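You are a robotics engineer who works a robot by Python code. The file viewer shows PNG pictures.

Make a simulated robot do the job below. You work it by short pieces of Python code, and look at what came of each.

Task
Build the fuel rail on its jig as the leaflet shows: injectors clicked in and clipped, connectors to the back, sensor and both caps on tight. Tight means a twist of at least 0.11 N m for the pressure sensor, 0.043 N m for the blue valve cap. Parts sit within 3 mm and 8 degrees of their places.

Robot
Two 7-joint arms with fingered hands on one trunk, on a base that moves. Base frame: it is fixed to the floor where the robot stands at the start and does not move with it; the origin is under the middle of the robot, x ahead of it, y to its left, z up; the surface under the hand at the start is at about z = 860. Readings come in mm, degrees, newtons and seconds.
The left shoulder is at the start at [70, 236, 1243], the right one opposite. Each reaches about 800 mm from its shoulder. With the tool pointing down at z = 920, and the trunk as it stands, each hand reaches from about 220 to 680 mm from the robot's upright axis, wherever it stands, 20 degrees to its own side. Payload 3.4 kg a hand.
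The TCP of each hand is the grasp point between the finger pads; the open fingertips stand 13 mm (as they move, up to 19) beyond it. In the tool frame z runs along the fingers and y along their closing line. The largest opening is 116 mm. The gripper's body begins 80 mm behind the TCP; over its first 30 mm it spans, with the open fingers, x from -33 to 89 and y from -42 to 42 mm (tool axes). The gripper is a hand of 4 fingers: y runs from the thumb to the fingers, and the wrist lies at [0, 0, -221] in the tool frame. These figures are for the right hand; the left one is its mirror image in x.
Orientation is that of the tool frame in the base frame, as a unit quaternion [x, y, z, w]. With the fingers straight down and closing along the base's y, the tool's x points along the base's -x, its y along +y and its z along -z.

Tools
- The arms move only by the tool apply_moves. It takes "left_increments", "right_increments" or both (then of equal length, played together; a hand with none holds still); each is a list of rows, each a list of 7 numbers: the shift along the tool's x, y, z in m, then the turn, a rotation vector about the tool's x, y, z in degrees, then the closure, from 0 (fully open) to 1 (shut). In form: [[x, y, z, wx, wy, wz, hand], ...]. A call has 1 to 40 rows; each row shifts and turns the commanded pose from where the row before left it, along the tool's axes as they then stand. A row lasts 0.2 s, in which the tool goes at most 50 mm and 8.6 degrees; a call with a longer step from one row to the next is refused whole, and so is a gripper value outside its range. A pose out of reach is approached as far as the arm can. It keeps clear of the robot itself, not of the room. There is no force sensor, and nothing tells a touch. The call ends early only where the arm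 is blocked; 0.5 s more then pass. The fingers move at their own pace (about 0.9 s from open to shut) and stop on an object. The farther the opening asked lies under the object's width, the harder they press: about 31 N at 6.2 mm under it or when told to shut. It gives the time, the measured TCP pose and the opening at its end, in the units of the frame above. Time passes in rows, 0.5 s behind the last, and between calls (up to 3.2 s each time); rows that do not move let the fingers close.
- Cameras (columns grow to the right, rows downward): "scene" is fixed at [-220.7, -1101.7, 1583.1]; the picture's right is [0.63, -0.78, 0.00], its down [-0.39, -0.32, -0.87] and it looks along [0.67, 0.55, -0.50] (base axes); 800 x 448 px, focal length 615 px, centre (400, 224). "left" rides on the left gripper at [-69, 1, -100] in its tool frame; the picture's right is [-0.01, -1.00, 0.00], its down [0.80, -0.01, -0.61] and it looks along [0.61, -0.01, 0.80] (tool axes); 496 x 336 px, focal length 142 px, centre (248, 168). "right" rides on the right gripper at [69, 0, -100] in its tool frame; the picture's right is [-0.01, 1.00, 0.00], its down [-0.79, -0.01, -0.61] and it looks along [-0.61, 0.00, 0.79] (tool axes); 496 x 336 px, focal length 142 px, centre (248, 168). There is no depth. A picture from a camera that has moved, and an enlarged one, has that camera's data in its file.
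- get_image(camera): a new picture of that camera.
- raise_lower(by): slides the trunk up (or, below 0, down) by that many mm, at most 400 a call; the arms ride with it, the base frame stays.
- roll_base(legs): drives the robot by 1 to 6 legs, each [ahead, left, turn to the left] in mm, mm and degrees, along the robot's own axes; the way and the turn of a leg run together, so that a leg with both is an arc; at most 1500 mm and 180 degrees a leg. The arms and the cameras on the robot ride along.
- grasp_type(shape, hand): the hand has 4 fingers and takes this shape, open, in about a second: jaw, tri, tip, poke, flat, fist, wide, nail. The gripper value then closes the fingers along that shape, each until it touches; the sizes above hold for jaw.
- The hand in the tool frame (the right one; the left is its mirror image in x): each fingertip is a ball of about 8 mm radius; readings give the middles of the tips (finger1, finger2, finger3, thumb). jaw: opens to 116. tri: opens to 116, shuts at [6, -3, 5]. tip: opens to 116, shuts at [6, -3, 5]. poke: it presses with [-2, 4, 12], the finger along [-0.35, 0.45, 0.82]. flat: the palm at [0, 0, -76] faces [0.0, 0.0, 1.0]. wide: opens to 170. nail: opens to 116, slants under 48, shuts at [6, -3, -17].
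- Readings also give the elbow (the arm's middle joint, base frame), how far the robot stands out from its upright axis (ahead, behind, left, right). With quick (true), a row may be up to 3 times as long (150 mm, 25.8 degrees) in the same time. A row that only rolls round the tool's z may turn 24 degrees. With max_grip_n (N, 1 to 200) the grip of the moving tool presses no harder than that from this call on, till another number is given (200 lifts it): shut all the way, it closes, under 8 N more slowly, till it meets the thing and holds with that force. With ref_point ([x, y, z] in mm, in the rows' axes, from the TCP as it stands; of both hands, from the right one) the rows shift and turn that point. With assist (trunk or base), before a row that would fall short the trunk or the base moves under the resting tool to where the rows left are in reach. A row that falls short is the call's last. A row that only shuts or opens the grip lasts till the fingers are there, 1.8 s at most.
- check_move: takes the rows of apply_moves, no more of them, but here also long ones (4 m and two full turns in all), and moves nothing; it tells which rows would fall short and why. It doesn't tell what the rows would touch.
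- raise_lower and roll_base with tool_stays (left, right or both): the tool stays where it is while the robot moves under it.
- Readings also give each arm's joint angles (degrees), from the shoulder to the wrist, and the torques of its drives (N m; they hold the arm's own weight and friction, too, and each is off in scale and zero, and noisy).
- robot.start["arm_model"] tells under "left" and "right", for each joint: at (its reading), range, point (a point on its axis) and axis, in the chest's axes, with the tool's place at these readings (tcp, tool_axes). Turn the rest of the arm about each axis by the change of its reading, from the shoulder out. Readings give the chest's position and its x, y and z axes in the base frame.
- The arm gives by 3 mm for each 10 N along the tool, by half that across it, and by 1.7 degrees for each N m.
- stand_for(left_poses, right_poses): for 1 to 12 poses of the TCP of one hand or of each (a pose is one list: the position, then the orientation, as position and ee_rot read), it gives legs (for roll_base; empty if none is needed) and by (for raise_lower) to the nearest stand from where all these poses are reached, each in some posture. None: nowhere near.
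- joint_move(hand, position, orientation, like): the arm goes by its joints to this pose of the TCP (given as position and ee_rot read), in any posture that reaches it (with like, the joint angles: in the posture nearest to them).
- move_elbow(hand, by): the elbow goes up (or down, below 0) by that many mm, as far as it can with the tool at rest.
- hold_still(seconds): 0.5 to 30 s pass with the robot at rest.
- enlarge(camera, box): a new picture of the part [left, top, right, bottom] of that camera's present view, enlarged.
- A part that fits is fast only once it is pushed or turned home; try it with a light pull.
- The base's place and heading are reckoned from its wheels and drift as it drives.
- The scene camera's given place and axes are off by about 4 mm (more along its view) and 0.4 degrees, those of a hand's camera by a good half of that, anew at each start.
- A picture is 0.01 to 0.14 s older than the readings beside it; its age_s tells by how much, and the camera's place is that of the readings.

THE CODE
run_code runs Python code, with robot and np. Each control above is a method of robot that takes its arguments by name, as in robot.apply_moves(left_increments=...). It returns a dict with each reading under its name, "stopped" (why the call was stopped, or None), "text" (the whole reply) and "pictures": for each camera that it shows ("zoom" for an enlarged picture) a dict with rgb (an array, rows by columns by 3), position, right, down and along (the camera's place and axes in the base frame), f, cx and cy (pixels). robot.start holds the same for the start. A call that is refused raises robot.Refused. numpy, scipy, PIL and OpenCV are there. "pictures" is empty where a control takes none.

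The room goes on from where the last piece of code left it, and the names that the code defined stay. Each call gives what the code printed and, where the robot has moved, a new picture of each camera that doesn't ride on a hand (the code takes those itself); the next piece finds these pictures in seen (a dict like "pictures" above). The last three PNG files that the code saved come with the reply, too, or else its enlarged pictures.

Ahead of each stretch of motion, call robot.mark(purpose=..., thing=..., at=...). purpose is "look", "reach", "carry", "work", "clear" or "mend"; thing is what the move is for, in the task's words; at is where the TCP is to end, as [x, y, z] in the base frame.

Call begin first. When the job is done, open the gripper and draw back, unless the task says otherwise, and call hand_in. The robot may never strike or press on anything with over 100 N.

Request:
begin()

```text
The code runs in /workdir/runs/start0.
time: 0.0
left_position: [433.7, 156.8, 1116.5]
left_ee_rot: [0.0, 1.0, 0.0, -0.001]
left_grip_width: 115.8
left_shape: jaw
left_fingertips: [[-19.2, 66.5, 5.9], [19.5, 66.0, 6.1], [19.0, -65.7, 5.1], [-19.2, -65.7, 4.4]]
left_joint angles: [97.2, 45.9, -81.3, 109.3, -80.6, 101.3, -25.3]
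left_joint torques: [9.3, 1.8, 6.95, -0.41, -0.01, -0.11, -0.13]
left_elbow: [281.2, 411.8, 1276.3]
right_position: [367.0, -186.0, 1119.1]
right_ee_rot: [0.001, 1.0, 0.0, -0.001]
right_grip_width: 115.8
right_shape: jaw
right_fingertips: [[18.9, 66.0, 4.8], [-18.8, 66.0, 4.9], [-19.1, -66.0, 5.0], [18.7, -66.2, 4.7]]
right_joint angles: [-20.1, 140.7, 33.3, 126.4, -48.4, 66.4, 141.5]
right_joint torques: [7.36, 2.48, 2.2, -3.09, -0.04, -0.04, -0.09]
right_elbow: [167.5, -397.7, 1441.4]
trunk travel left (down, up): [-750.0, 190.0]
robot x, y, heading: [-1.0, -0.7, -0.3]
stands out: [529.0, 263.0, 479.0, 471.0]
chest position: [2.5, 0.4, 1243.4]
chest axes: [[1.0, 0.0, -0.0024], [0.0, 1.0, 0.0], [0.0024, 0.0, 1.0]]
at 0 s; pictures: scene
```

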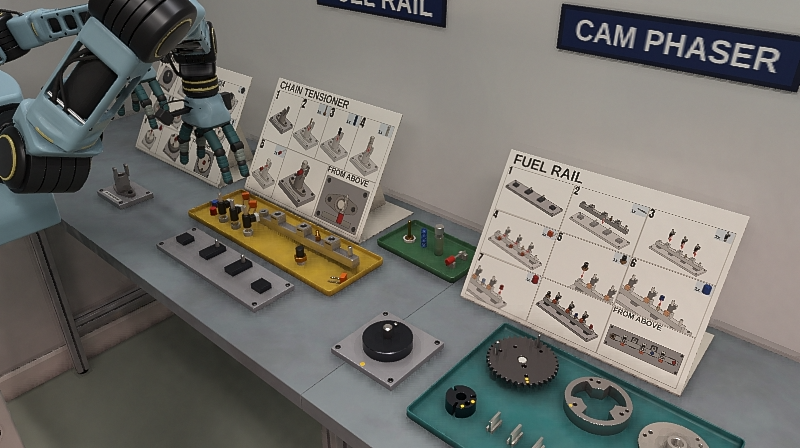

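```python
from PIL import Image
import os
print(robot.start.keys())
def save(p,name,scale=1):
    im=Image.fromarray(p['rgb'])
    if scale!=1: im=im.resize((int(im.width*scale),int(im.height*scale)),Image.LANCZOS)
    im.save(name)
    return im
r=robot.enlarge(camera='scene',box=[455,140,755,400]); print(r['text'])
z=r['pictures']['zoom']; print(z['rgb'].shape); save(z,'leaf.png')
r=robot.enlarge(camera='scene',box=[150,180,390,320]); save(r['pictures']['zoom'],'tray.png')
print({k:v for k,v in r['pictures']['zoom'].items() if k!='rgb'})
print(robot.start['arm_model'])
```

```text
dict_keys(['stopped', 'text', 'time', 'left_position', 'left_ee_rot', 'left_grip_width', 'left_shape', 'left_fingertips', 'left_joint angles', 'left_joint torques', 'left_elbow', 'right_position', 'right_ee_rot', 'right_grip_width', 'right_shape', 'right_fingertips', 'right_joint angles', 'right_joint torques', 'right_elbow', 'trunk travel left (down, up)', 'robot x, y, heading', 'stands out', 'chest position', 'chest axes', 'pictures', 'arm_model'])
1.72 times; it has an f, cx and cy of its own
(448, 800, 3)
{'position': array([ -220.7, -1101.7,  1583.1]), 'right': array([ 0.6317, -0.7752,  0.    ]), 'down': array([-0.3871, -0.3154, -0.8664]), 'along': array([ 0.6717,  0.5473, -0.4994]), 'f': 1969.4, 'cx': 816.0, 'cy': 140.8, 'age_s': 0.033}
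{'left': {'at': [97.19, 45.9, -81.27, 109.28, -80.6, 101.34, -25.26], 'range': [[-66.0, 170.0], [-23.0, 147.0], [-147.0, 147.0], [2.0, 144.0], [-164.0, 164.0], [-115.0, 115.0], [-172.0, 172.0]], 'point': [[67.0, 169.2, 0.2], [67.0, 236.1, 0.2], [123.6, 295.0, 7.5], [275.4, 412.8, 31.4], [341.2, 339.6, 55.4], [427.5, 156.7, 96.3], [427.7, 156.7, 41.3]], 'axis': [[0.0, -1.0, 0.0], [-0.1276, 0.0, 0.9918], [-0.6903, -0.7181, -0.0888], [0.2342, -0.1056, -0.9664], [-0.4182, 0.8864, -0.1983], [0.9041, 0.4273, 0.0034], [-0.0039, 0.0001, 1.0]], 'slides': [False, False, False, False, False, False, False], 'tcp': [428.4, 156.7, -125.1], 'tool_axes': [[-1.0, -0.0007, -0.0039], [-0.0007, 1.0, -0.0001], [0.0039, -0.0001, -1.0]]}, 'right': {'at': [-20.08, 140.67, 33.34, 126.36, -48.44, 66.44, 141.52], 'range': [[-66.0, 170.0], [-23.0, 147.0], [-147.0, 147.0], [2.0, 144.0], [-164.0, 164.0], [-115.0, 115.0], [-172.0, 172.0]], 'point': [[67.0, -169.1, 0.3], [67.0, -236.0, 0.3], [88.6, -288.0, 59.9], [165.1, -397.2, 200.4], [242.0, -334.8, 179.3], [360.0, -186.6, 97.4], [360.2, -186.6, 42.4]], 'axis': [[0.0, -1.0, 0.0], [-0.9401, 0.0, 0.341], [0.2638, -0.6337, 0.7272], [-0.3361, 0.6463, 0.6851], [0.5717, 0.7181, -0.3969], [-0.783, 0.622, -0.0026], [0.0039, 0.0008, -1.0]], 'slides': [False, False, False, False, False, False, False], 'tcp': [360.9, -186.5, -124.0], 'tool_axes': [[-1.0, -0.0003, -0.0039], [-0.0003, 1.0, 0.0008], [0.0039, 0.0008, -1.0]]}}
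at 0 s; pictures: leaf.png, tray.png
```

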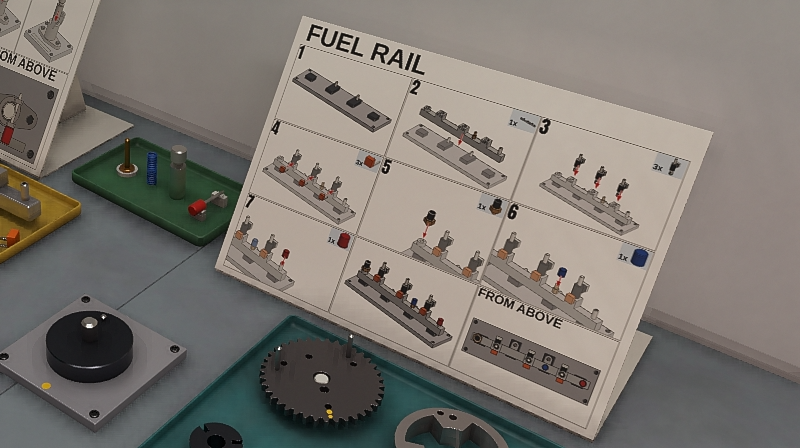

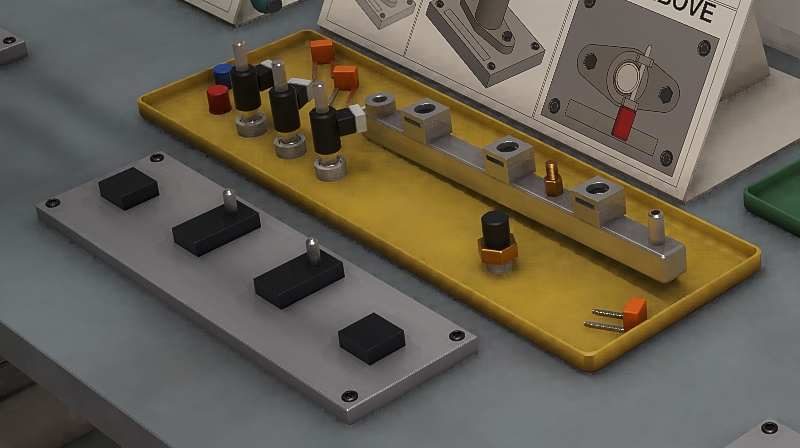

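```python
def zoom(cam,box):
    r=robot.enlarge(camera=cam,box=box); return r['pictures']['zoom']
def rect_leaf():
    pass
import cv2
# collect high-res mosaic of the scene camera over the leaflet
def mosaic(cam,box,S=6):
    x0,y0,x1,y1=box
    W=int((x1-x0)*S);H=int((y1-y0)*S)
    out=np.zeros((H,W,3),np.uint8)
    base=robot.get_image(camera=cam)['pictures'][cam]
    tw,th=(128,72) if cam=='scene' else (80,54)
    for ty in range(y0,y1,th-8):
        for tx in range(x0,x1,tw-8):
            ax=min(tx,base['rgb'].shape[1]-tw); ay=min(ty,base['rgb'].shape[0]-th)
            z=zoom(cam,[ax,ay,ax+tw,ay+th])
            s=z['f']/base['f']
            # out pixel (u,v) -> base coordinate
            M=np.array([[S/s,0,(base['cx']-x0)*S-z['cx']*S/s],[0,S/s,(base['cy']-y0)*S-z['cy']*S/s]])
            w=cv2.warpAffine(z['rgb'],M,(W,H),flags=cv2.INTER_CUBIC)
            m=cv2.warpAffine(np.ones(z['rgb'].shape[:2],np.uint8),M,(W,H),flags=cv2.INTER_NEAREST)
            m=cv2.erode(m,np.ones((7,7),np.uint8))
            out[m>0]=w[m>0]
    p=dict(base); p['rgb']=out; p['f']=base['f']*S; p['cx']=(base['cx']-x0)*S; p['cy']=(base['cy']-y0)*S
    return p
L=mosaic('scene',[455,140,755,400])
save(L,'leafm.png')
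src=np.float32([[511,150],[750,216],[681,395],[461,294]])
src=(src-[455,140])*6
Hm=cv2.getPerspectiveTransform(np.float32(src),np.float32([[0,0],[2100,0],[2100,1500],[0,1500]]))
R=cv2.warpPerspective(L['rgb'],Hm,(2100,1500),flags=cv2.INTER_CUBIC)
Image.fromarray(R).save('leafr.png')
```

```text
at 0 s; pictures: leafm.png
```

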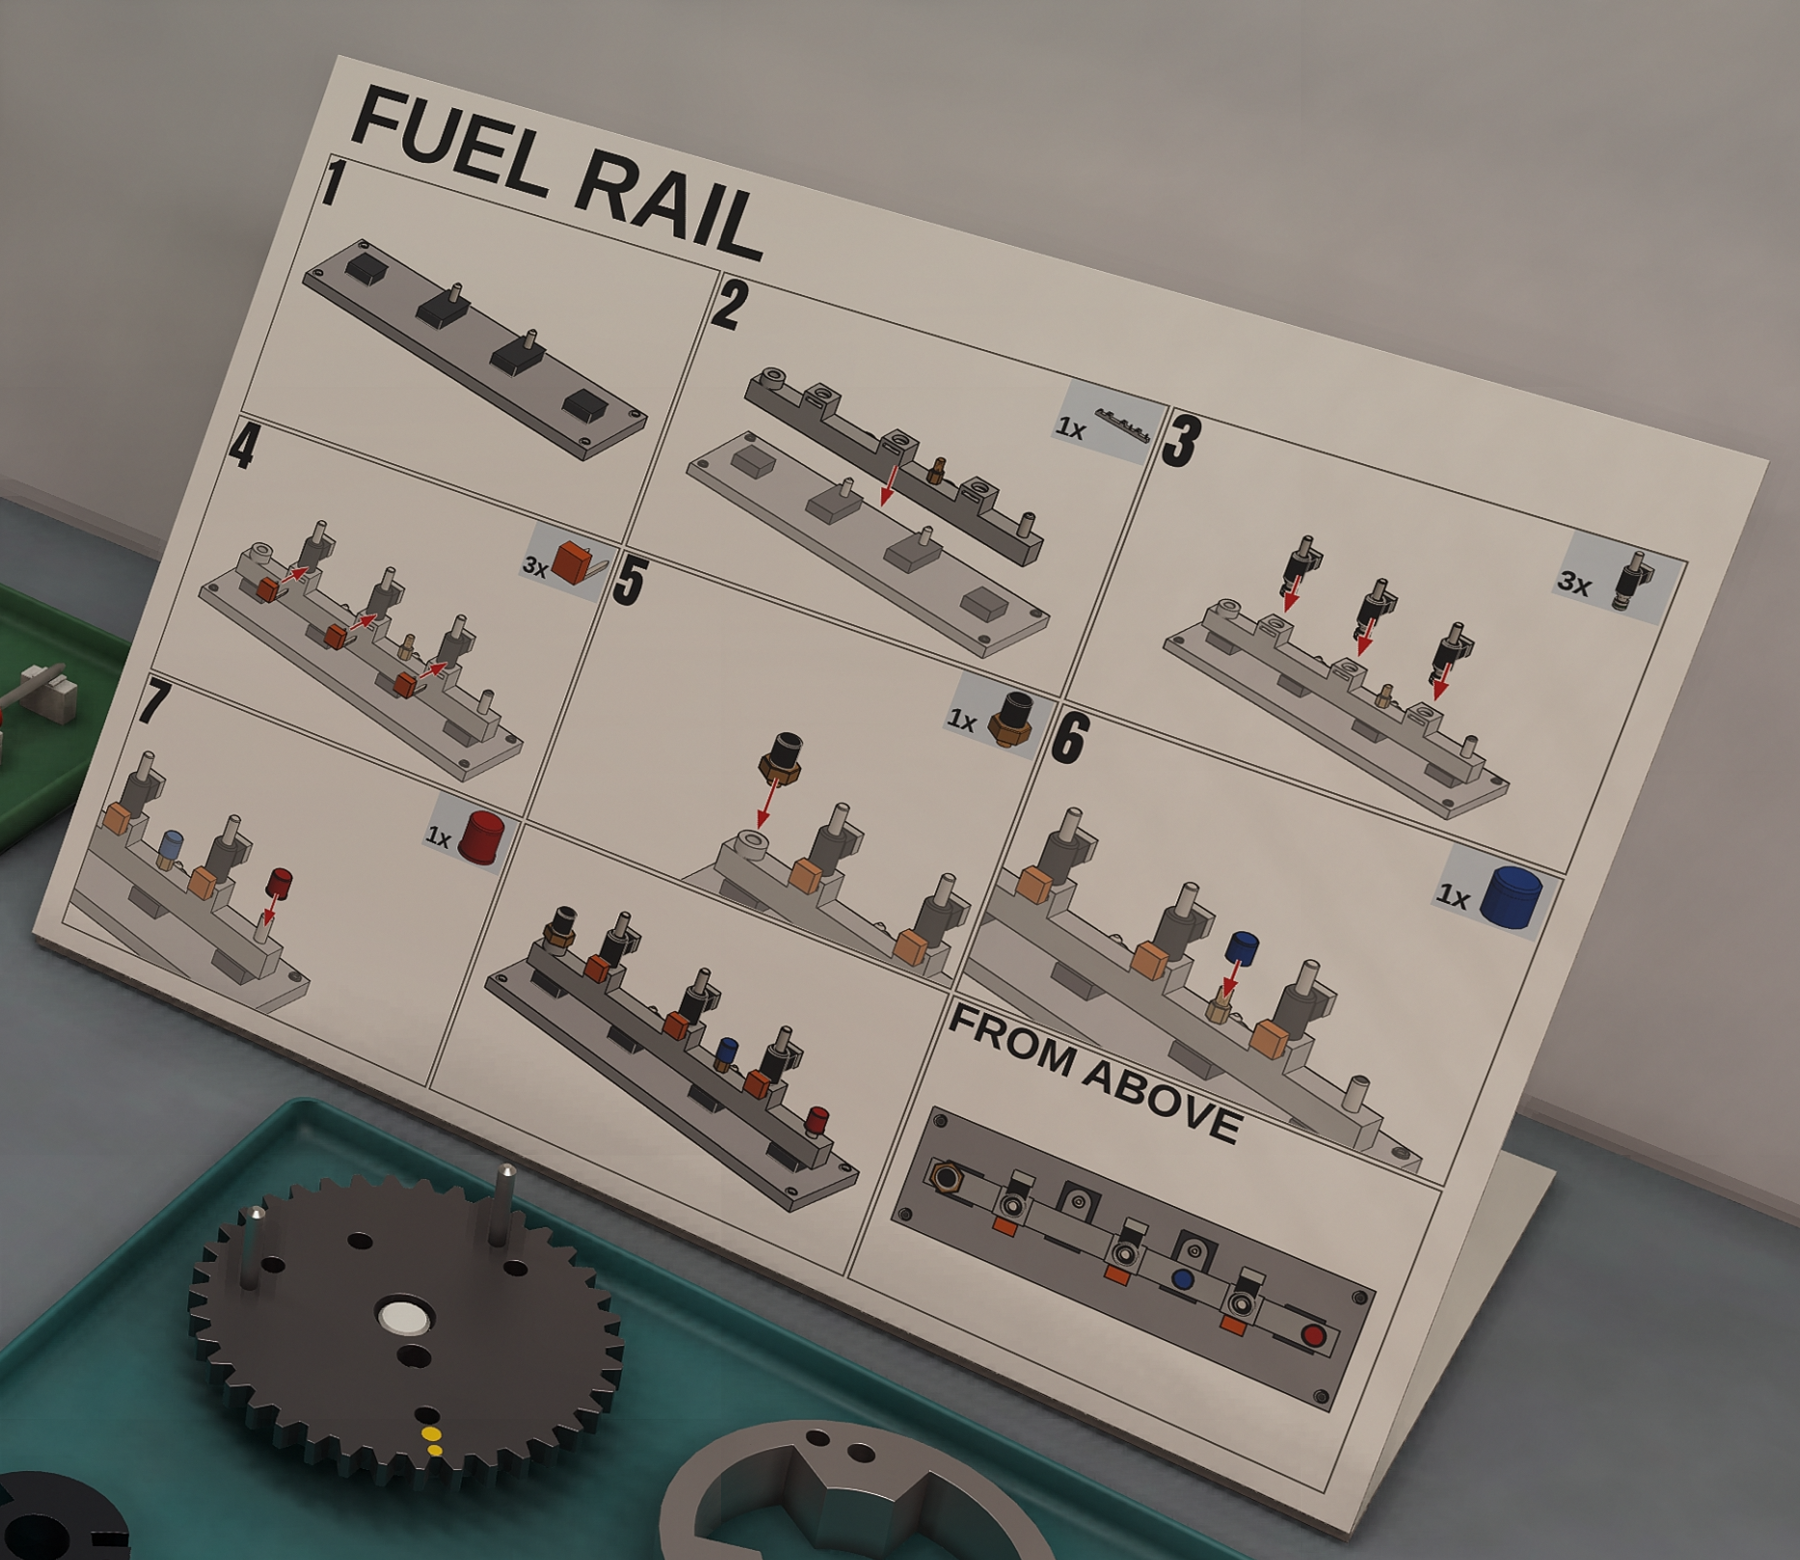

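```python
T0=mosaic('scene',[150,180,390,320])
save(T0,'traym.png')
```

```text
at 0 s; pictures: traym.png
```

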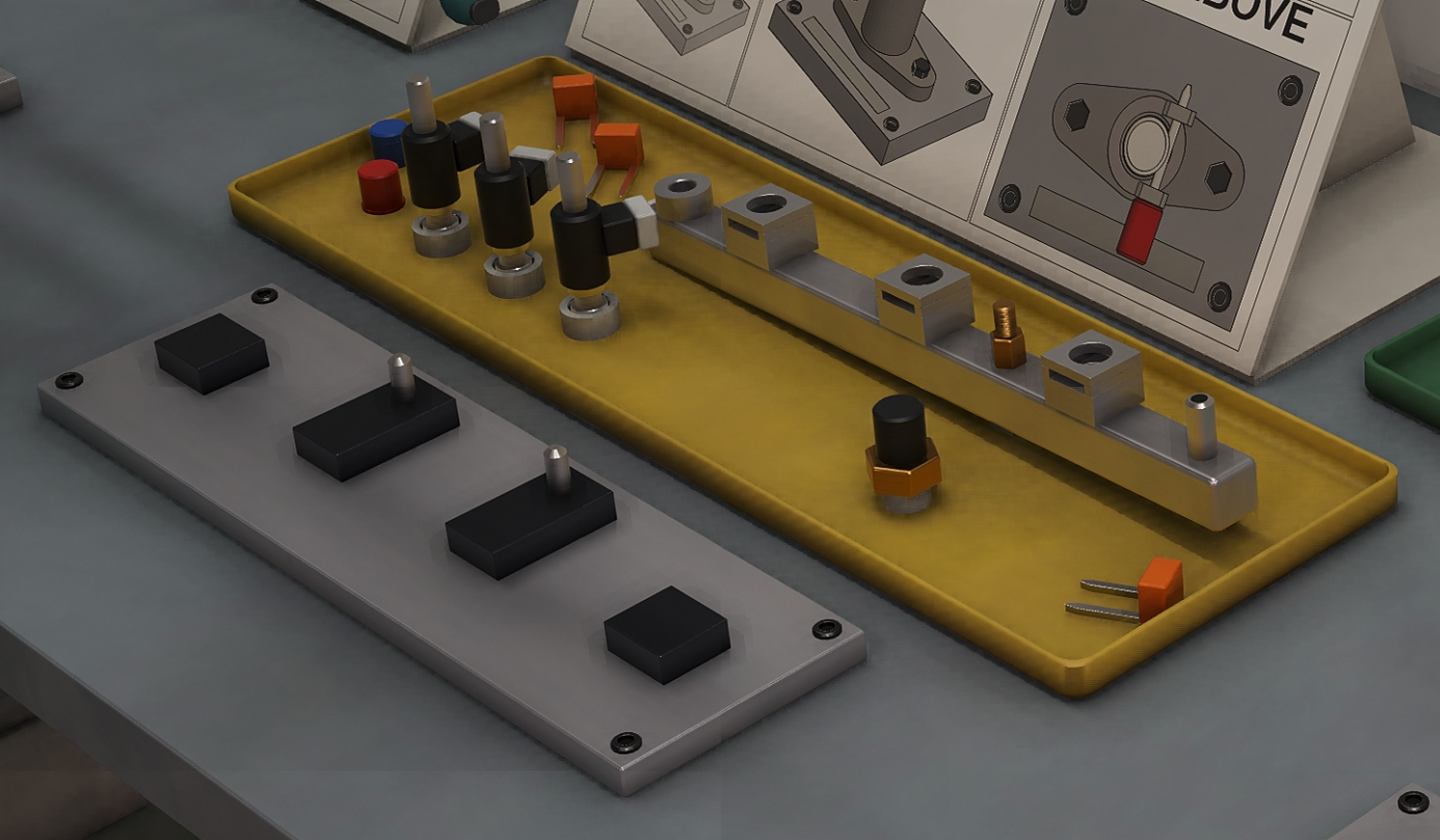

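View /workdir/runs/start0/leafr.png

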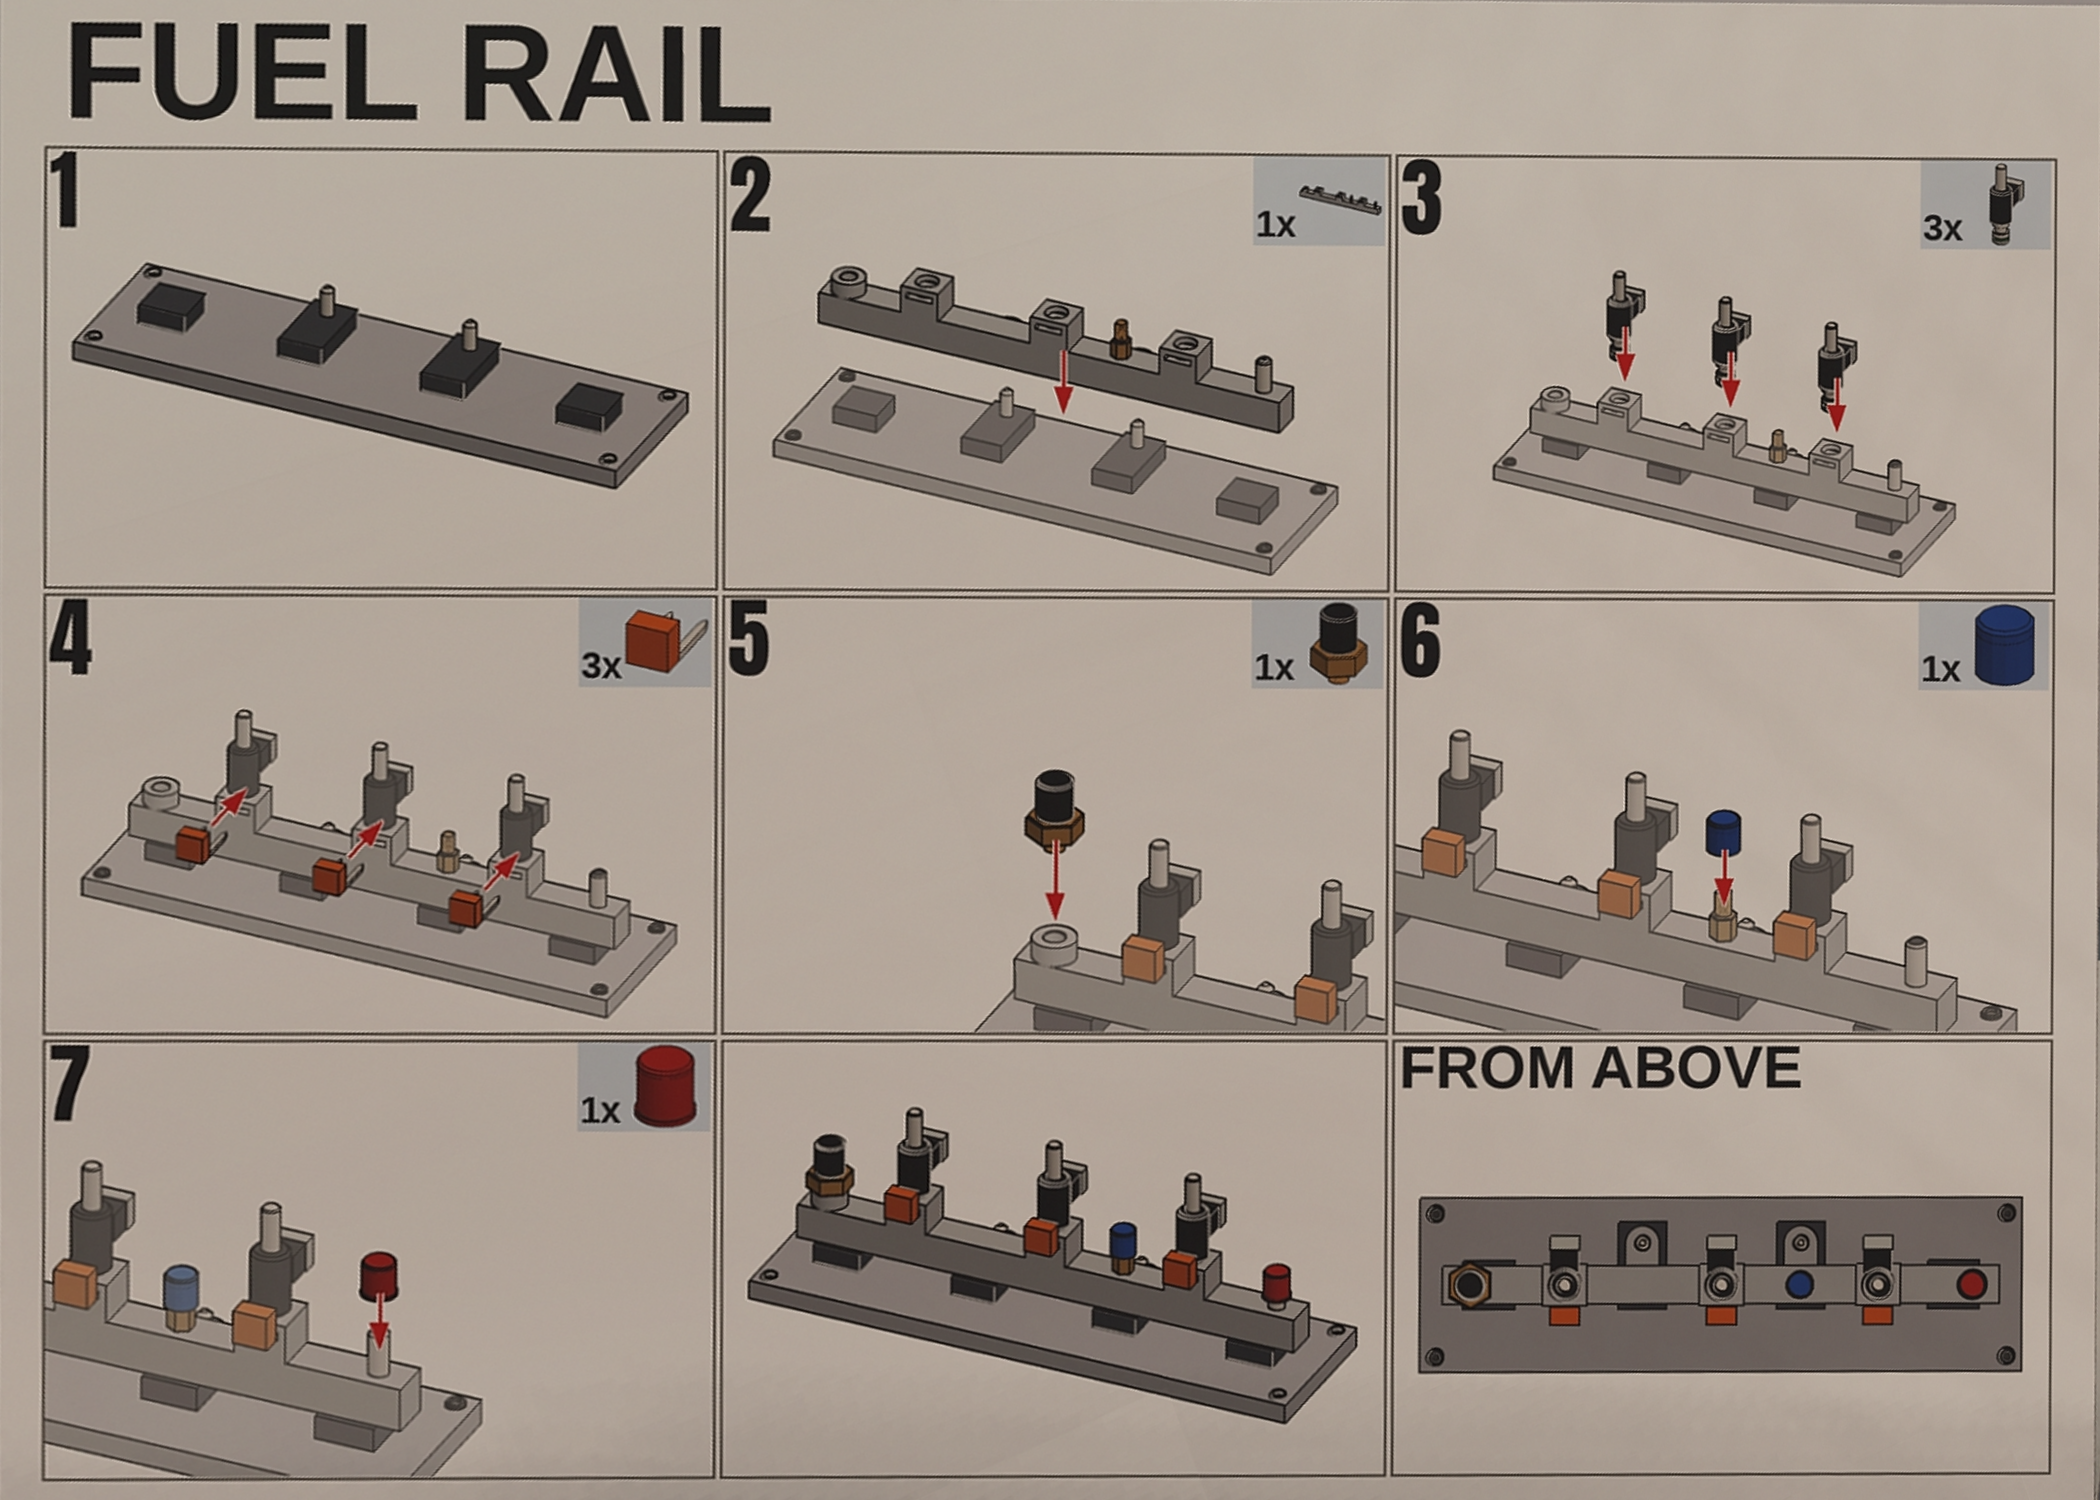

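```python
R0=robot.get_image(camera='right')['pictures']['right']; L0=robot.get_image(camera='left')['pictures']['left']
save(R0,'r.png',2); save(L0,'l.png',2)
for p in (R0,L0): print({k:v for k,v in p.items() if k!='rgb'})
```

```text
{'position': array([ 296.2, -185.8, 1217. ]), 'right': array([9.e-03, 1.e+00, 4.e-04]), 'down': array([ 0.7954, -0.0075,  0.606 ]), 'along': array([ 0.606 , -0.0052, -0.7954]), 'f': 142.0, 'cx': 248.0, 'cy': 168.0, 'age_s': 0.04}
{'position': array([ 502.8,  155.9, 1216.5]), 'right': array([ 0.01  , -1.    , -0.0011]), 'down': array([-0.7946, -0.0085,  0.6072]), 'along': array([-0.6072, -0.0052, -0.7946]), 'f': 142.0, 'cx': 248.0, 'cy': 168.0, 'age_s': 0.031}
at 0 s; pictures: r.png, l.png
```

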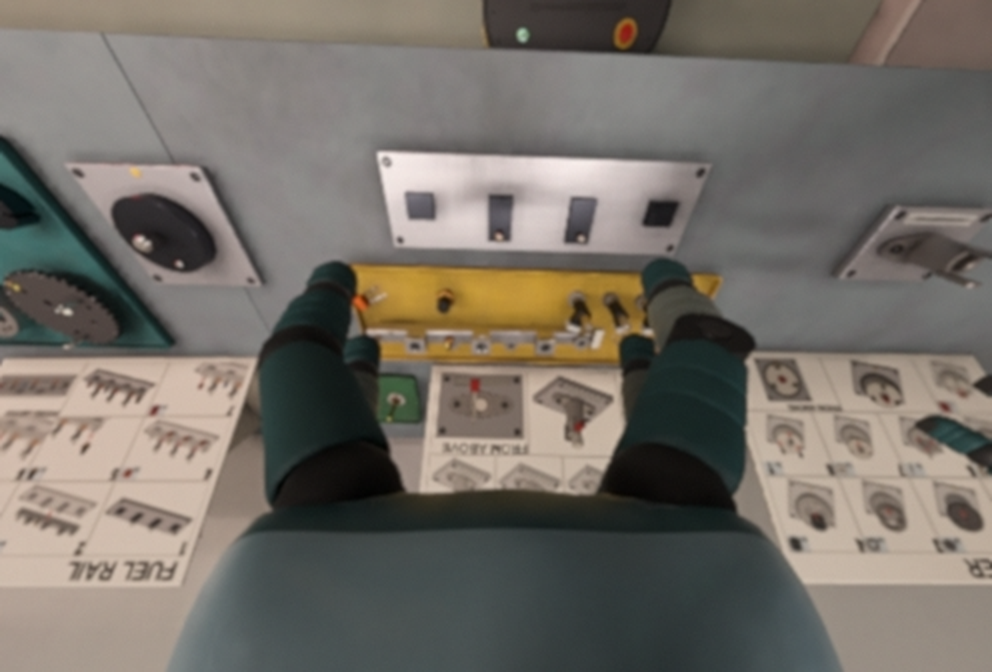

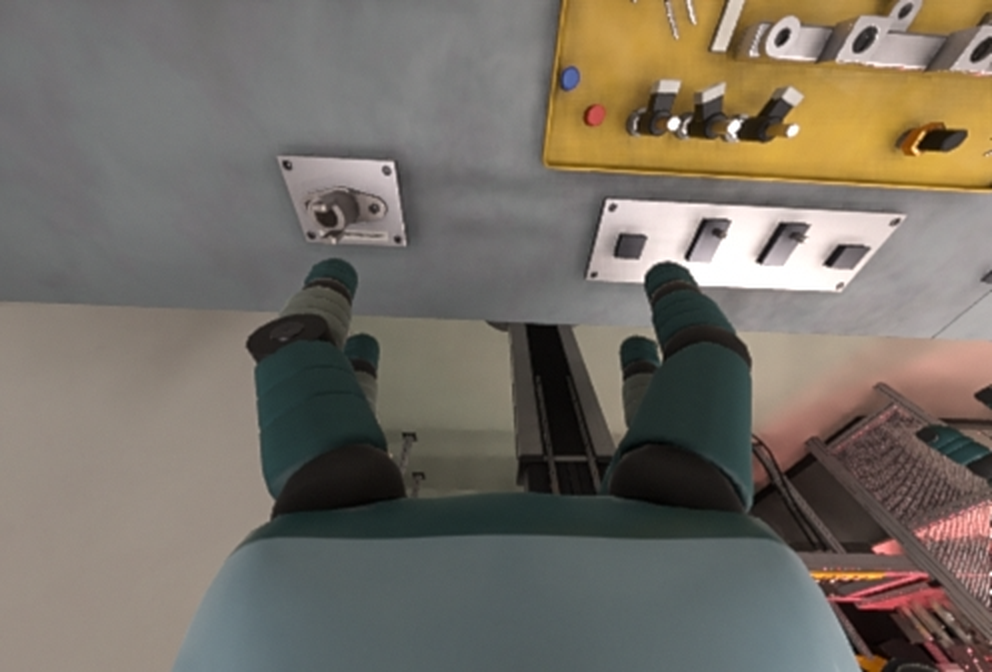

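```python
R0m=mosaic('right',[165,65,375,195])
save(R0m,'rm.png')
L0m=mosaic('left',[260,0,496,160])
save(L0m,'lm.png')
```

```text
at 0 s; pictures: rm.png, lm.png
```

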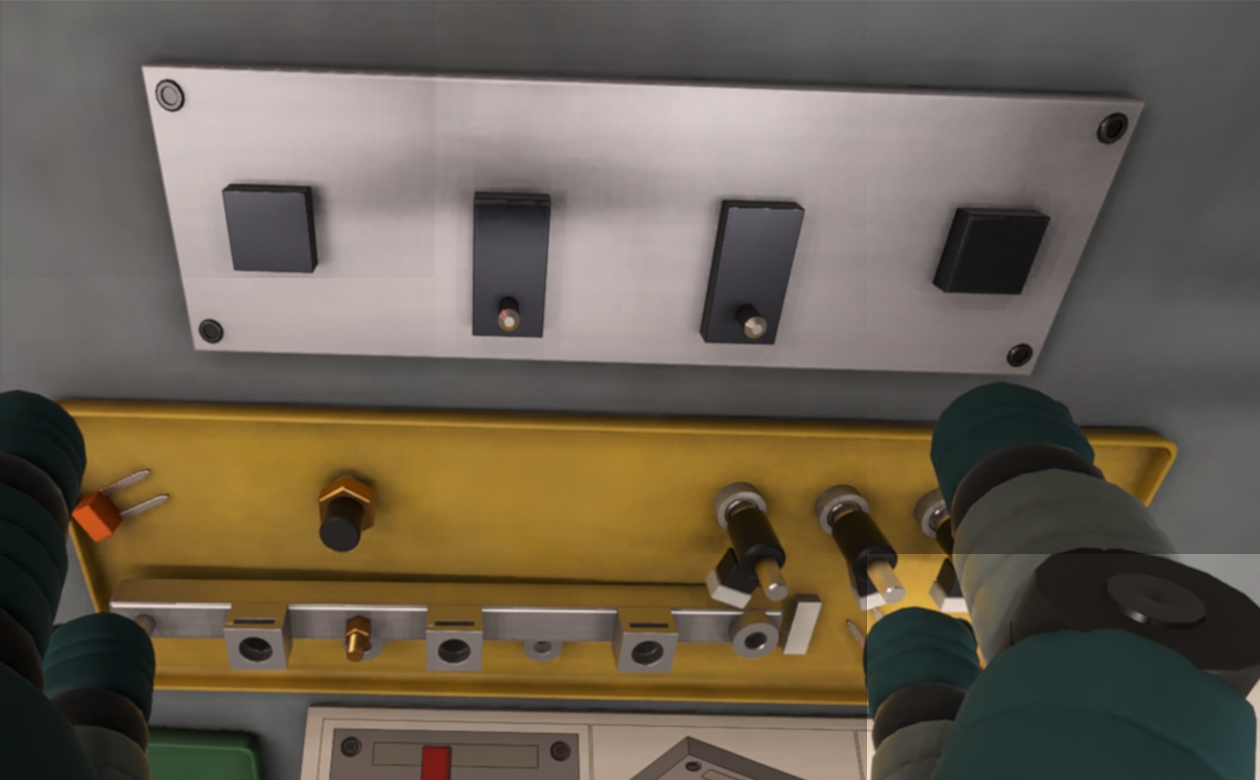

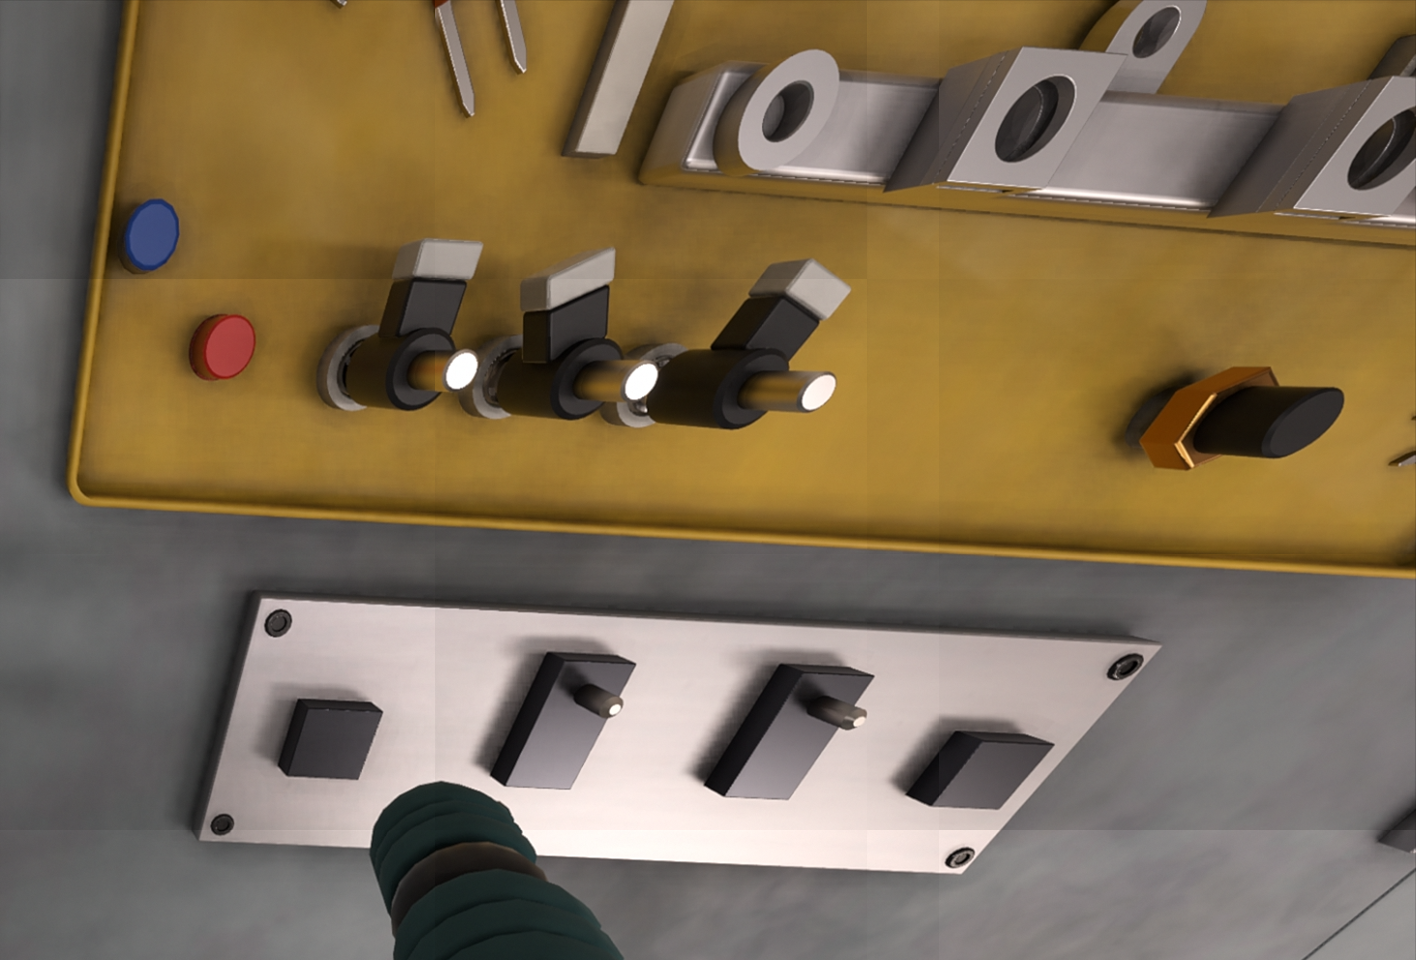

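```python
from scipy.spatial.transform import Rotation as Rot
from scipy.optimize import least_squares
np.set_printoptions(precision=2,suppress=True,linewidth=160)
def camR(p):
    M=np.stack([p['right'],p['down'],p['along']],1).astype(float)
    U,_,Vt=np.linalg.svd(M); return U@Vt
def ray(p,uv):
    d=camR(p)@np.array([(uv[0]-p['cx'])/p['f'],(uv[1]-p['cy'])/p['f'],1.]); return np.array(p['position'],float),d/np.linalg.norm(d)
def proj(p,X):
    q=(np.atleast_2d(X)-p['position'])@camR(p)
    r=np.stack([p['cx']+p['f']*q[:,0]/q[:,2],p['cy']+p['f']*q[:,1]/q[:,2]],1)
    return r[0] if np.ndim(X)==1 else r
def onz(p,uv,z):
    o,d=ray(p,uv); return o+d*(z-o[2])/d[2]
def tri(obs):
    A=np.zeros((3,3));b=np.zeros(3)
    for p,uv in obs:
        o,d=ray(p,uv);M=np.eye(3)-np.outer(d,d);A+=M;b+=M@o
    X=np.linalg.solve(A,b)
    return X,[float(np.linalg.norm(np.cross(X-ray(p,uv)[0],ray(p,uv)[1]))) for p,uv in obs]
pts={
's_pm':dict(s=(68,380),r=(1112,128),l=(222,824)),
's_pp':dict(s=(264,295),r=(1019,354),l=(278,622)),
's_mp':dict(s=(826,628),r=(210,330),l=(1125,666)),
's_mm':dict(s=(626,742),r=(170,95),l=(959,857)),
'pinA':dict(s=(400,357),r=(756,328),l=(614,709)),
'pinB':dict(s=(556,449),r=(509,321),l=(860,720)),
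'I1':dict(s=(418,78),l=(461,370)),
'I2':dict(s=(491,117),r=(892,594),l=(641,381)),
'I3':dict(s=(568,157),r=(776,591),l=(819,390)),
'sens':dict(s=(898,407),r=(340,533),l=(1305,422)),
'cup1':dict(s=(766,203),r=(647,651),l=(1036,118)),
'cup2':dict(s=(922,275),r=(454,651),l=(1386,150)),
'cup3':dict(s=(1090,353),r=(256,649)),
'boss':dict(s=(682,185),r=(756,641),l=(788,110)),
'red':dict(s=(379,170),l=(229,345)),
'blue':dict(s=(389,129),l=(153,234)),
'valve':dict(s=(1004,303),r=(355,653)),
}
cams=dict(s=T0,r=R0m,l=L0m)
for k,v in pts.items():
    X,e=tri([(cams[c],uv) for c,uv in v.items()]); 
    s=''
    if 'r' in v and 'l' in v: s=tri([(cams[c],v[c]) for c in 'rl'])
    print(k,X,np.array(e),s)
```

```text
s_pm [341.38  28.7  873.39] [2.89 1.96 2.29] (array([343.14,  28.2 , 876.08]), [0.8708617166314832, 0.8708617166315169])
s_pp [422.93  25.58 873.37] [2.89 1.34 2.63] (array([424.2 ,  25.14, 875.28]), [1.2593322535887914, 1.259332253588853])
s_mp [ 410.77 -303.58  874.17] [2.56 0.98 3.06] (array([ 411.76, -303.04,  875.89]), [1.7932269952852693, 1.7932269952853441])
s_mm [ 329.56 -300.63  873.85] [2.27 1.46 2.88] (array([ 330.87, -299.05,  876.86]), [1.6137856651432403, 1.6137856651431672])
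pinA [401.71 -93.2  902.18] [2.6  1.76 2.53] (array([402.74, -92.84, 904.77]), [1.305616883916554, 1.3056168839166622])
pinB [ 398.61 -184.38  902.34] [2.81 1.84 3.17] (array([ 399.63, -183.46,  905.34]), [1.7655168930775302, 1.765516893077553])
I1 [499.19  17.92 937.44] [2.61 2.61] 
I2 [497.35 -29.45 938.04] [3.11 0.76 2.82] (array([498.59, -29.75, 939.18]), [1.3055469451297448, 1.3055469451297068])
I3 [495.72 -76.76 938.06] [3.19 0.94 3.23] (array([496.89, -76.86, 939.51]), [1.6925491460948445, 1.6925491460949145])
sens [ 489.08 -256.56  903.42] [2.57 1.23 3.4 ] (array([ 489.83, -256.18,  904.99]), [2.1555061423865642, 2.1555061423866166])
cup1 [ 550.47 -119.12  909.86] [3.   0.77 3.43] (array([ 551.54, -119.28,  911.03]), [1.962615553331214, 1.962615553330923])
cup2 [ 546.04 -208.88  913.36] [2.71 0.72 2.56] (array([ 546.84, -208.72,  914.74]), [1.2550455319282232, 1.2550455319282403])
cup3 [ 540.92 -298.06  915.67] [1.27 1.27] 
boss [553.68 -64.94 897.8 ] [3.26 1.03 2.99] (array([554.65, -64.99, 899.55]), [1.429882077615361, 1.4298820776153776])
red [504.29  63.65 879.25] [2.74 2.74] 
blue [529.62  91.64 878.21] [2.97 2.97] 
valve [ 542.99 -252.96  917.51] [0.65 0.65]
at 0 s; pictures: none, as the robot has not moved
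```

```python
def pose_of(r,h):
    return np.array(r[h+'_position'],float),Rot.from_quat(r[h+'_ee_rot']).as_matrix()
# camera corrections: in the camera's own frame (shift mm, rotvec deg)
CAL=dict(scene=np.zeros(6),right=np.zeros(6),left=np.zeros(6))
def corr(p,cal=None):
    c=(cal or CAL)[p['name']]
    R=camR(p); q=dict(p)
    R2=R@Rot.from_rotvec(np.radians(c[3:])).as_matrix()
    q['position']=np.array(p['position'])+R@c[:3]; q['right'],q['down'],q['along']=R2.T
    return q
T0['name']='scene';R0m['name']='right';L0m['name']='left'
VIEWS=dict(s=T0,r=R0m,l=L0m)
def bundle(pts,views,extra=None,verbose=True,sig=1.5):
    names=[k for k,v in pts.items() if len(v)>1]
    X0=np.array([tri([(corr(views[c]),uv) for c,uv in pts[k].items()])[0] for k in names])
    def unpack(x):
        return dict(scene=x[:6],right=x[6:12],left=x[12:18]),x[18:].reshape(-1,3)
    def res(x):
        cal,X=unpack(x); cv={c:corr(v,cal) for c,v in views.items()}; out=[]
        for k,P in zip(names,X):
            for c,uv in pts[k].items(): out+=list((proj(cv[c],P)-uv)/sig)
        out+=list(x[:6]/np.array([3,3,6,.3,.3,.3]))+list(x[6:18]/np.array([1.6,1.6,2.5,.18,.18,.18]*2))
        if extra: out+=list(extra(dict(zip(names,X)),cal))
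        return np.array(out)
    s=least_squares(res,np.r_[CAL['scene'],CAL['right'],CAL['left'],X0.ravel()],loss='soft_l1',f_scale=2)
    cal,X=unpack(s.x)
    if verbose:
        print(cal); cv={c:corr(v,cal) for c,v in views.items()}
        for k,P in zip(names,X): print(k,P,{c:np.round(proj(cv[c],P)-uv,1).tolist() for c,uv in pts[k].items()})
    return cal,dict(zip(names,X))
def lev(P,cal):
    z=[P[k][2] for k in('s_pm','s_pp','s_mp','s_mm')]
    return [(a-np.mean(z))/.2 for a in z]
CAL,P=bundle(pts,VIEWS,lev)
s=corr(T0);r_=corr(R0m);l_=corr(L0m)
print('jig corners',tri([(s,(625,768)),(r_,(143,67)),(l_,(964,873))]),tri([(s,(866,631)),(r_,(195,349)),(l_,(1161,645))]),tri([(s,(38,385)),(r_,(1144,102)),(l_,(201,840))]))
print('bottom',tri([(s,(39,409)),(l_,(194,832))]))
print('leaflet base',onz(s,(1255,376),861),onz(s,(568,50),861))
S0=dict(robot.start['pictures']['scene']);S0['name']='scene'
for uv in [(281,78),(402,113)]:
    o,d=ray(corr(S0),uv); print([o+d*(z-o[2])/d[2] for z in(1040,1060,1080)])
print('tray',[onz(s,uv,873) for uv in[(1073,665),(1393,468),(545,58),(231,187)]])
print('clips',[onz(s,uv,880) for uv in[(574,80),(618,130),(1162,573)]])
```

```text
{'scene': array([-0.62, -0.38,  1.71,  0.08,  0.11,  0.14]), 'right': array([-1.12,  0.63, -0.54, -0.04,  0.05, -0.05]), 'left': array([-0.85, -0.07,  1.77, -0.02, -0.06,  0.02])}
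s_pm [342.73  29.16 874.76] {'s': [0.8, 0.1], 'r': [0.3, -0.4], 'l': [-0.2, 0.0]}
s_pp [424.03  25.96 874.75] {'s': [0.4, 0.3], 'r': [0.3, 0.6], 'l': [-0.0, 0.6]}
s_mp [ 411.32 -303.2   874.77] {'s': [0.7, 0.5], 'r': [0.9, 0.1], 'l': [0.1, 0.7]}
s_mm [ 330.25 -300.01  874.74] {'s': [-0.3, 0.0], 'r': [0.3, -0.1], 'l': [0.6, -0.0]}
pinA [402.7  -92.65 902.87] {'s': [-1.5, -0.3], 'r': [-0.8, -0.2], 'l': [0.2, -1.0]}
pinB [ 399.43 -184.1   902.99] {'s': [-0.4, -0.9], 'r': [-1.6, 0.0], 'l': [-0.8, -0.5]}
I1 [500.32  19.   938.95] {'s': [-1.0, 0.4], 'l': [0.3, -0.4]}
I2 [498.36 -29.01 938.64] {'s': [0.5, 0.4], 'r': [0.9, -0.2], 'l': [0.3, 0.0]}
I3 [496.8  -76.52 938.62] {'s': [0.9, -0.5], 'r': [-0.3, 0.4], 'l': [-0.5, 0.5]}
sens [ 489.79 -256.58  904.  ] {'s': [0.3, -0.2], 'r': [-0.5, 1.2], 'l': [-0.5, 0.4]}
cup1 [ 551.53 -119.09  910.4 ] {'s': [0.9, -0.4], 'r': [-0.2, 1.1], 'l': [-0.4, 0.4]}
cup2 [ 546.4  -208.76  913.42] {'s': [-1.1, 0.9], 'r': [0.7, -2.1], 'l': [0.7, -0.5]}
cup3 [ 542.02 -298.95  917.4 ] {'s': [0.3, -0.4], 'r': [0.1, -0.7]}
boss [554.49 -64.79 898.32] {'s': [-0.1, -0.6], 'r': [-0.4, -0.9], 'l': [-0.1, -0.2]}
red [505.45  64.34 881.41] {'s': [-0.2, 0.1], 'l': [0.1, -0.1]}
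blue [530.69  91.99 880.48] {'s': [0.3, -0.1], 'l': [-0.1, 0.1]}
valve [ 544.32 -253.92  919.35] {'s': [-0.6, 0.8], 'r': [-0.2, 1.3]}
jig corners (array([ 322.27, -308.43,  873.67]), [0.5234928392436299, 0.7035990257436635, 0.5754360045711922]) (array([ 419.46, -312.2 ,  873.15]), [0.5499402274255477, 0.2852562734126452, 0.5606346495923201]) (array([334.83,  36.68, 874.08]), [0.47934923694751264, 0.5529440968279384, 0.30243374148849766])
bottom (array([333.36,  36.83, 863.84]), [0.3320603214488536, 0.3320603214489378])
leaflet base [ 633.11 -290.65  861.  ] [645.8  125.77 861.  ]
[array([ 975.21,  330.72, 1040.  ]), array([ 931.16,  277.97, 1060.  ]), array([ 887.11,  225.23, 1080.  ])]
[array([ 963.43, -147.49, 1040.  ]), array([ 919.81, -182.61, 1060.  ]), array([ 876.2 , -217.72, 1080.  ])]
tray [array([ 449.36, -378.7 ,  873.  ]), array([ 603.69, -383.54,  873.  ]), array([620.35, 106.93, 873.  ]), array([468.25, 112.55, 873.  ])]
clips [array([606.66,  69.11, 880.  ]), array([589.22,  19.32, 880.  ]), array([ 498.38, -372.27,  880.  ])]
at 0 s; pictures: none, as the robot has not moved
```

```python
Hm_=mosaic('scene',[120,40,290,200]); save(Hm_,'hand.png')
def Rz(a): return Rot.from_euler('z',a,degrees=True).as_matrix()
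DOWN=np.diag([-1.,1.,-1.])
def tool(yaw): return Rz(yaw)@DOWN
ST=dict(robot.start)
def rows_between(p0,R0_,p1,R1_,n,g):
    rows=[];p=p0.copy();R=R0_.copy()
    rv=Rot.from_matrix(R0_.T@R1_).as_rotvec()
    for i in range(n):
        pn=p0+(p1-p0)*(i+1)/n; Rn=R0_@Rot.from_rotvec(rv*(i+1)/n).as_matrix()
        rows.append(list(R.T@(pn-p)/1000)+list(np.degrees(Rot.from_matrix(R.T@Rn).as_rotvec()))+[g]); p,R=pn,Rn
    return rows
p,R=pose_of(ST,'right')
for tgt,yaw in [((546,-209,885),87),((546,-209,885),-93),((607,69,872),-2),((589,19,872),-2),((498,-372,872),90),((530,92,872),-2)]:
    try:
        print(tgt,yaw,robot.check_move(right_increments=rows_between(p,R,np.array(tgt,float),tool(yaw),12,0))['text'])
    except Exception as e: print(e)
```

```text
(546, -209, 885) 87 right hand would fall short: row 10, 11, 12 (row 10: joint 1, 2 at its end (1 is at the shoulder); short by 24.0 mm and 7.0 degrees; another posture of the arm reaches the last pose; with assist the robot looks for a place from which the rows are in reach)
right fingertips at the last pose, as now bent (base frame): [[478.0, -225.0, 879.0], [480.0, -187.0, 879.0], [612.0, -193.0, 879.0], [610.0, -231.0, 879.0]]
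(546, -209, 885) -93 right hand would fall short: row 5, 6, 7, 8, 9, 10, 11, 12 (row 5: joint 2, 7 at its end (1 is at the shoulder); short by 13.0 mm and 4.0 degrees; another posture of the arm reaches the last pose; with assist the robot looks for a place from which the rows are in reach)
right fingertips at the last pose, as now bent (base frame): [[612.0, -193.0, 879.0], [610.0, -231.0, 879.0], [478.0, -225.0, 879.0], [480.0, -187.0, 879.0]]
(607, 69, 872) -2 right hand would fall short: row 4, 5, 6, 7, 8, 9, 10, 11, 12 (row 4: joint 1, 2 at its end (1 is at the shoulder); short by 5.0 mm and 0.0 degrees; no clear posture reaches the last pose from here; it does with the base 100.0 mm ahead and 0.0 to the left and the trunk moved by -150.0; with assist the robot looks for a place from which the rows are in reach)
right fingertips at the last pose, as now bent (base frame): [[588.0, 136.0, 866.0], [626.0, 135.0, 866.0], [622.0, 3.0, 866.0], [584.0, 4.0, 866.0]]
(589, 19, 872) -2 right hand would fall short: row 5, 6, 7, 8, 9, 10, 11, 12 (row 5: joint 1, 2 at its end (1 is at the shoulder); short by 18.0 mm and 0.0 degrees; the last pose is in reach with the trunk moved by -100.0 mm; with assist the robot looks for a place from which the rows are in reach)
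right fingertips at the last pose, as now bent (base frame): [[570.0, 86.0, 866.0], [608.0, 84.0, 866.0], [604.0, -47.0, 866.0], [566.0, -46.0, 866.0]]
(498, -372, 872) 90 every row is in reach
right fingertips at the last pose, as now bent (base frame): [[431.0, -391.0, 866.0], [431.0, -353.0, 866.0], [563.0, -353.0, 866.0], [563.0, -391.0, 866.0]]
(530, 92, 872) -2 right hand would fall short: row 5, 6, 7, 8, 9, 10, 11, 12 (row 5: joint 1, 2 at its end (1 is at the shoulder); short by 33.0 mm and 0.0 degrees; the last pose is in reach with the trunk moved by -50.0 mm; with assist the robot looks for a place from which the rows are in reach)
right fingertips at the last pose, as now bent (base frame): [[511.0, 159.0, 866.0], [549.0, 157.0, 866.0], [545.0, 25.0, 866.0], [507.0, 27.0, 866.0]]
at 0 s; pictures: scene, hand.png
```

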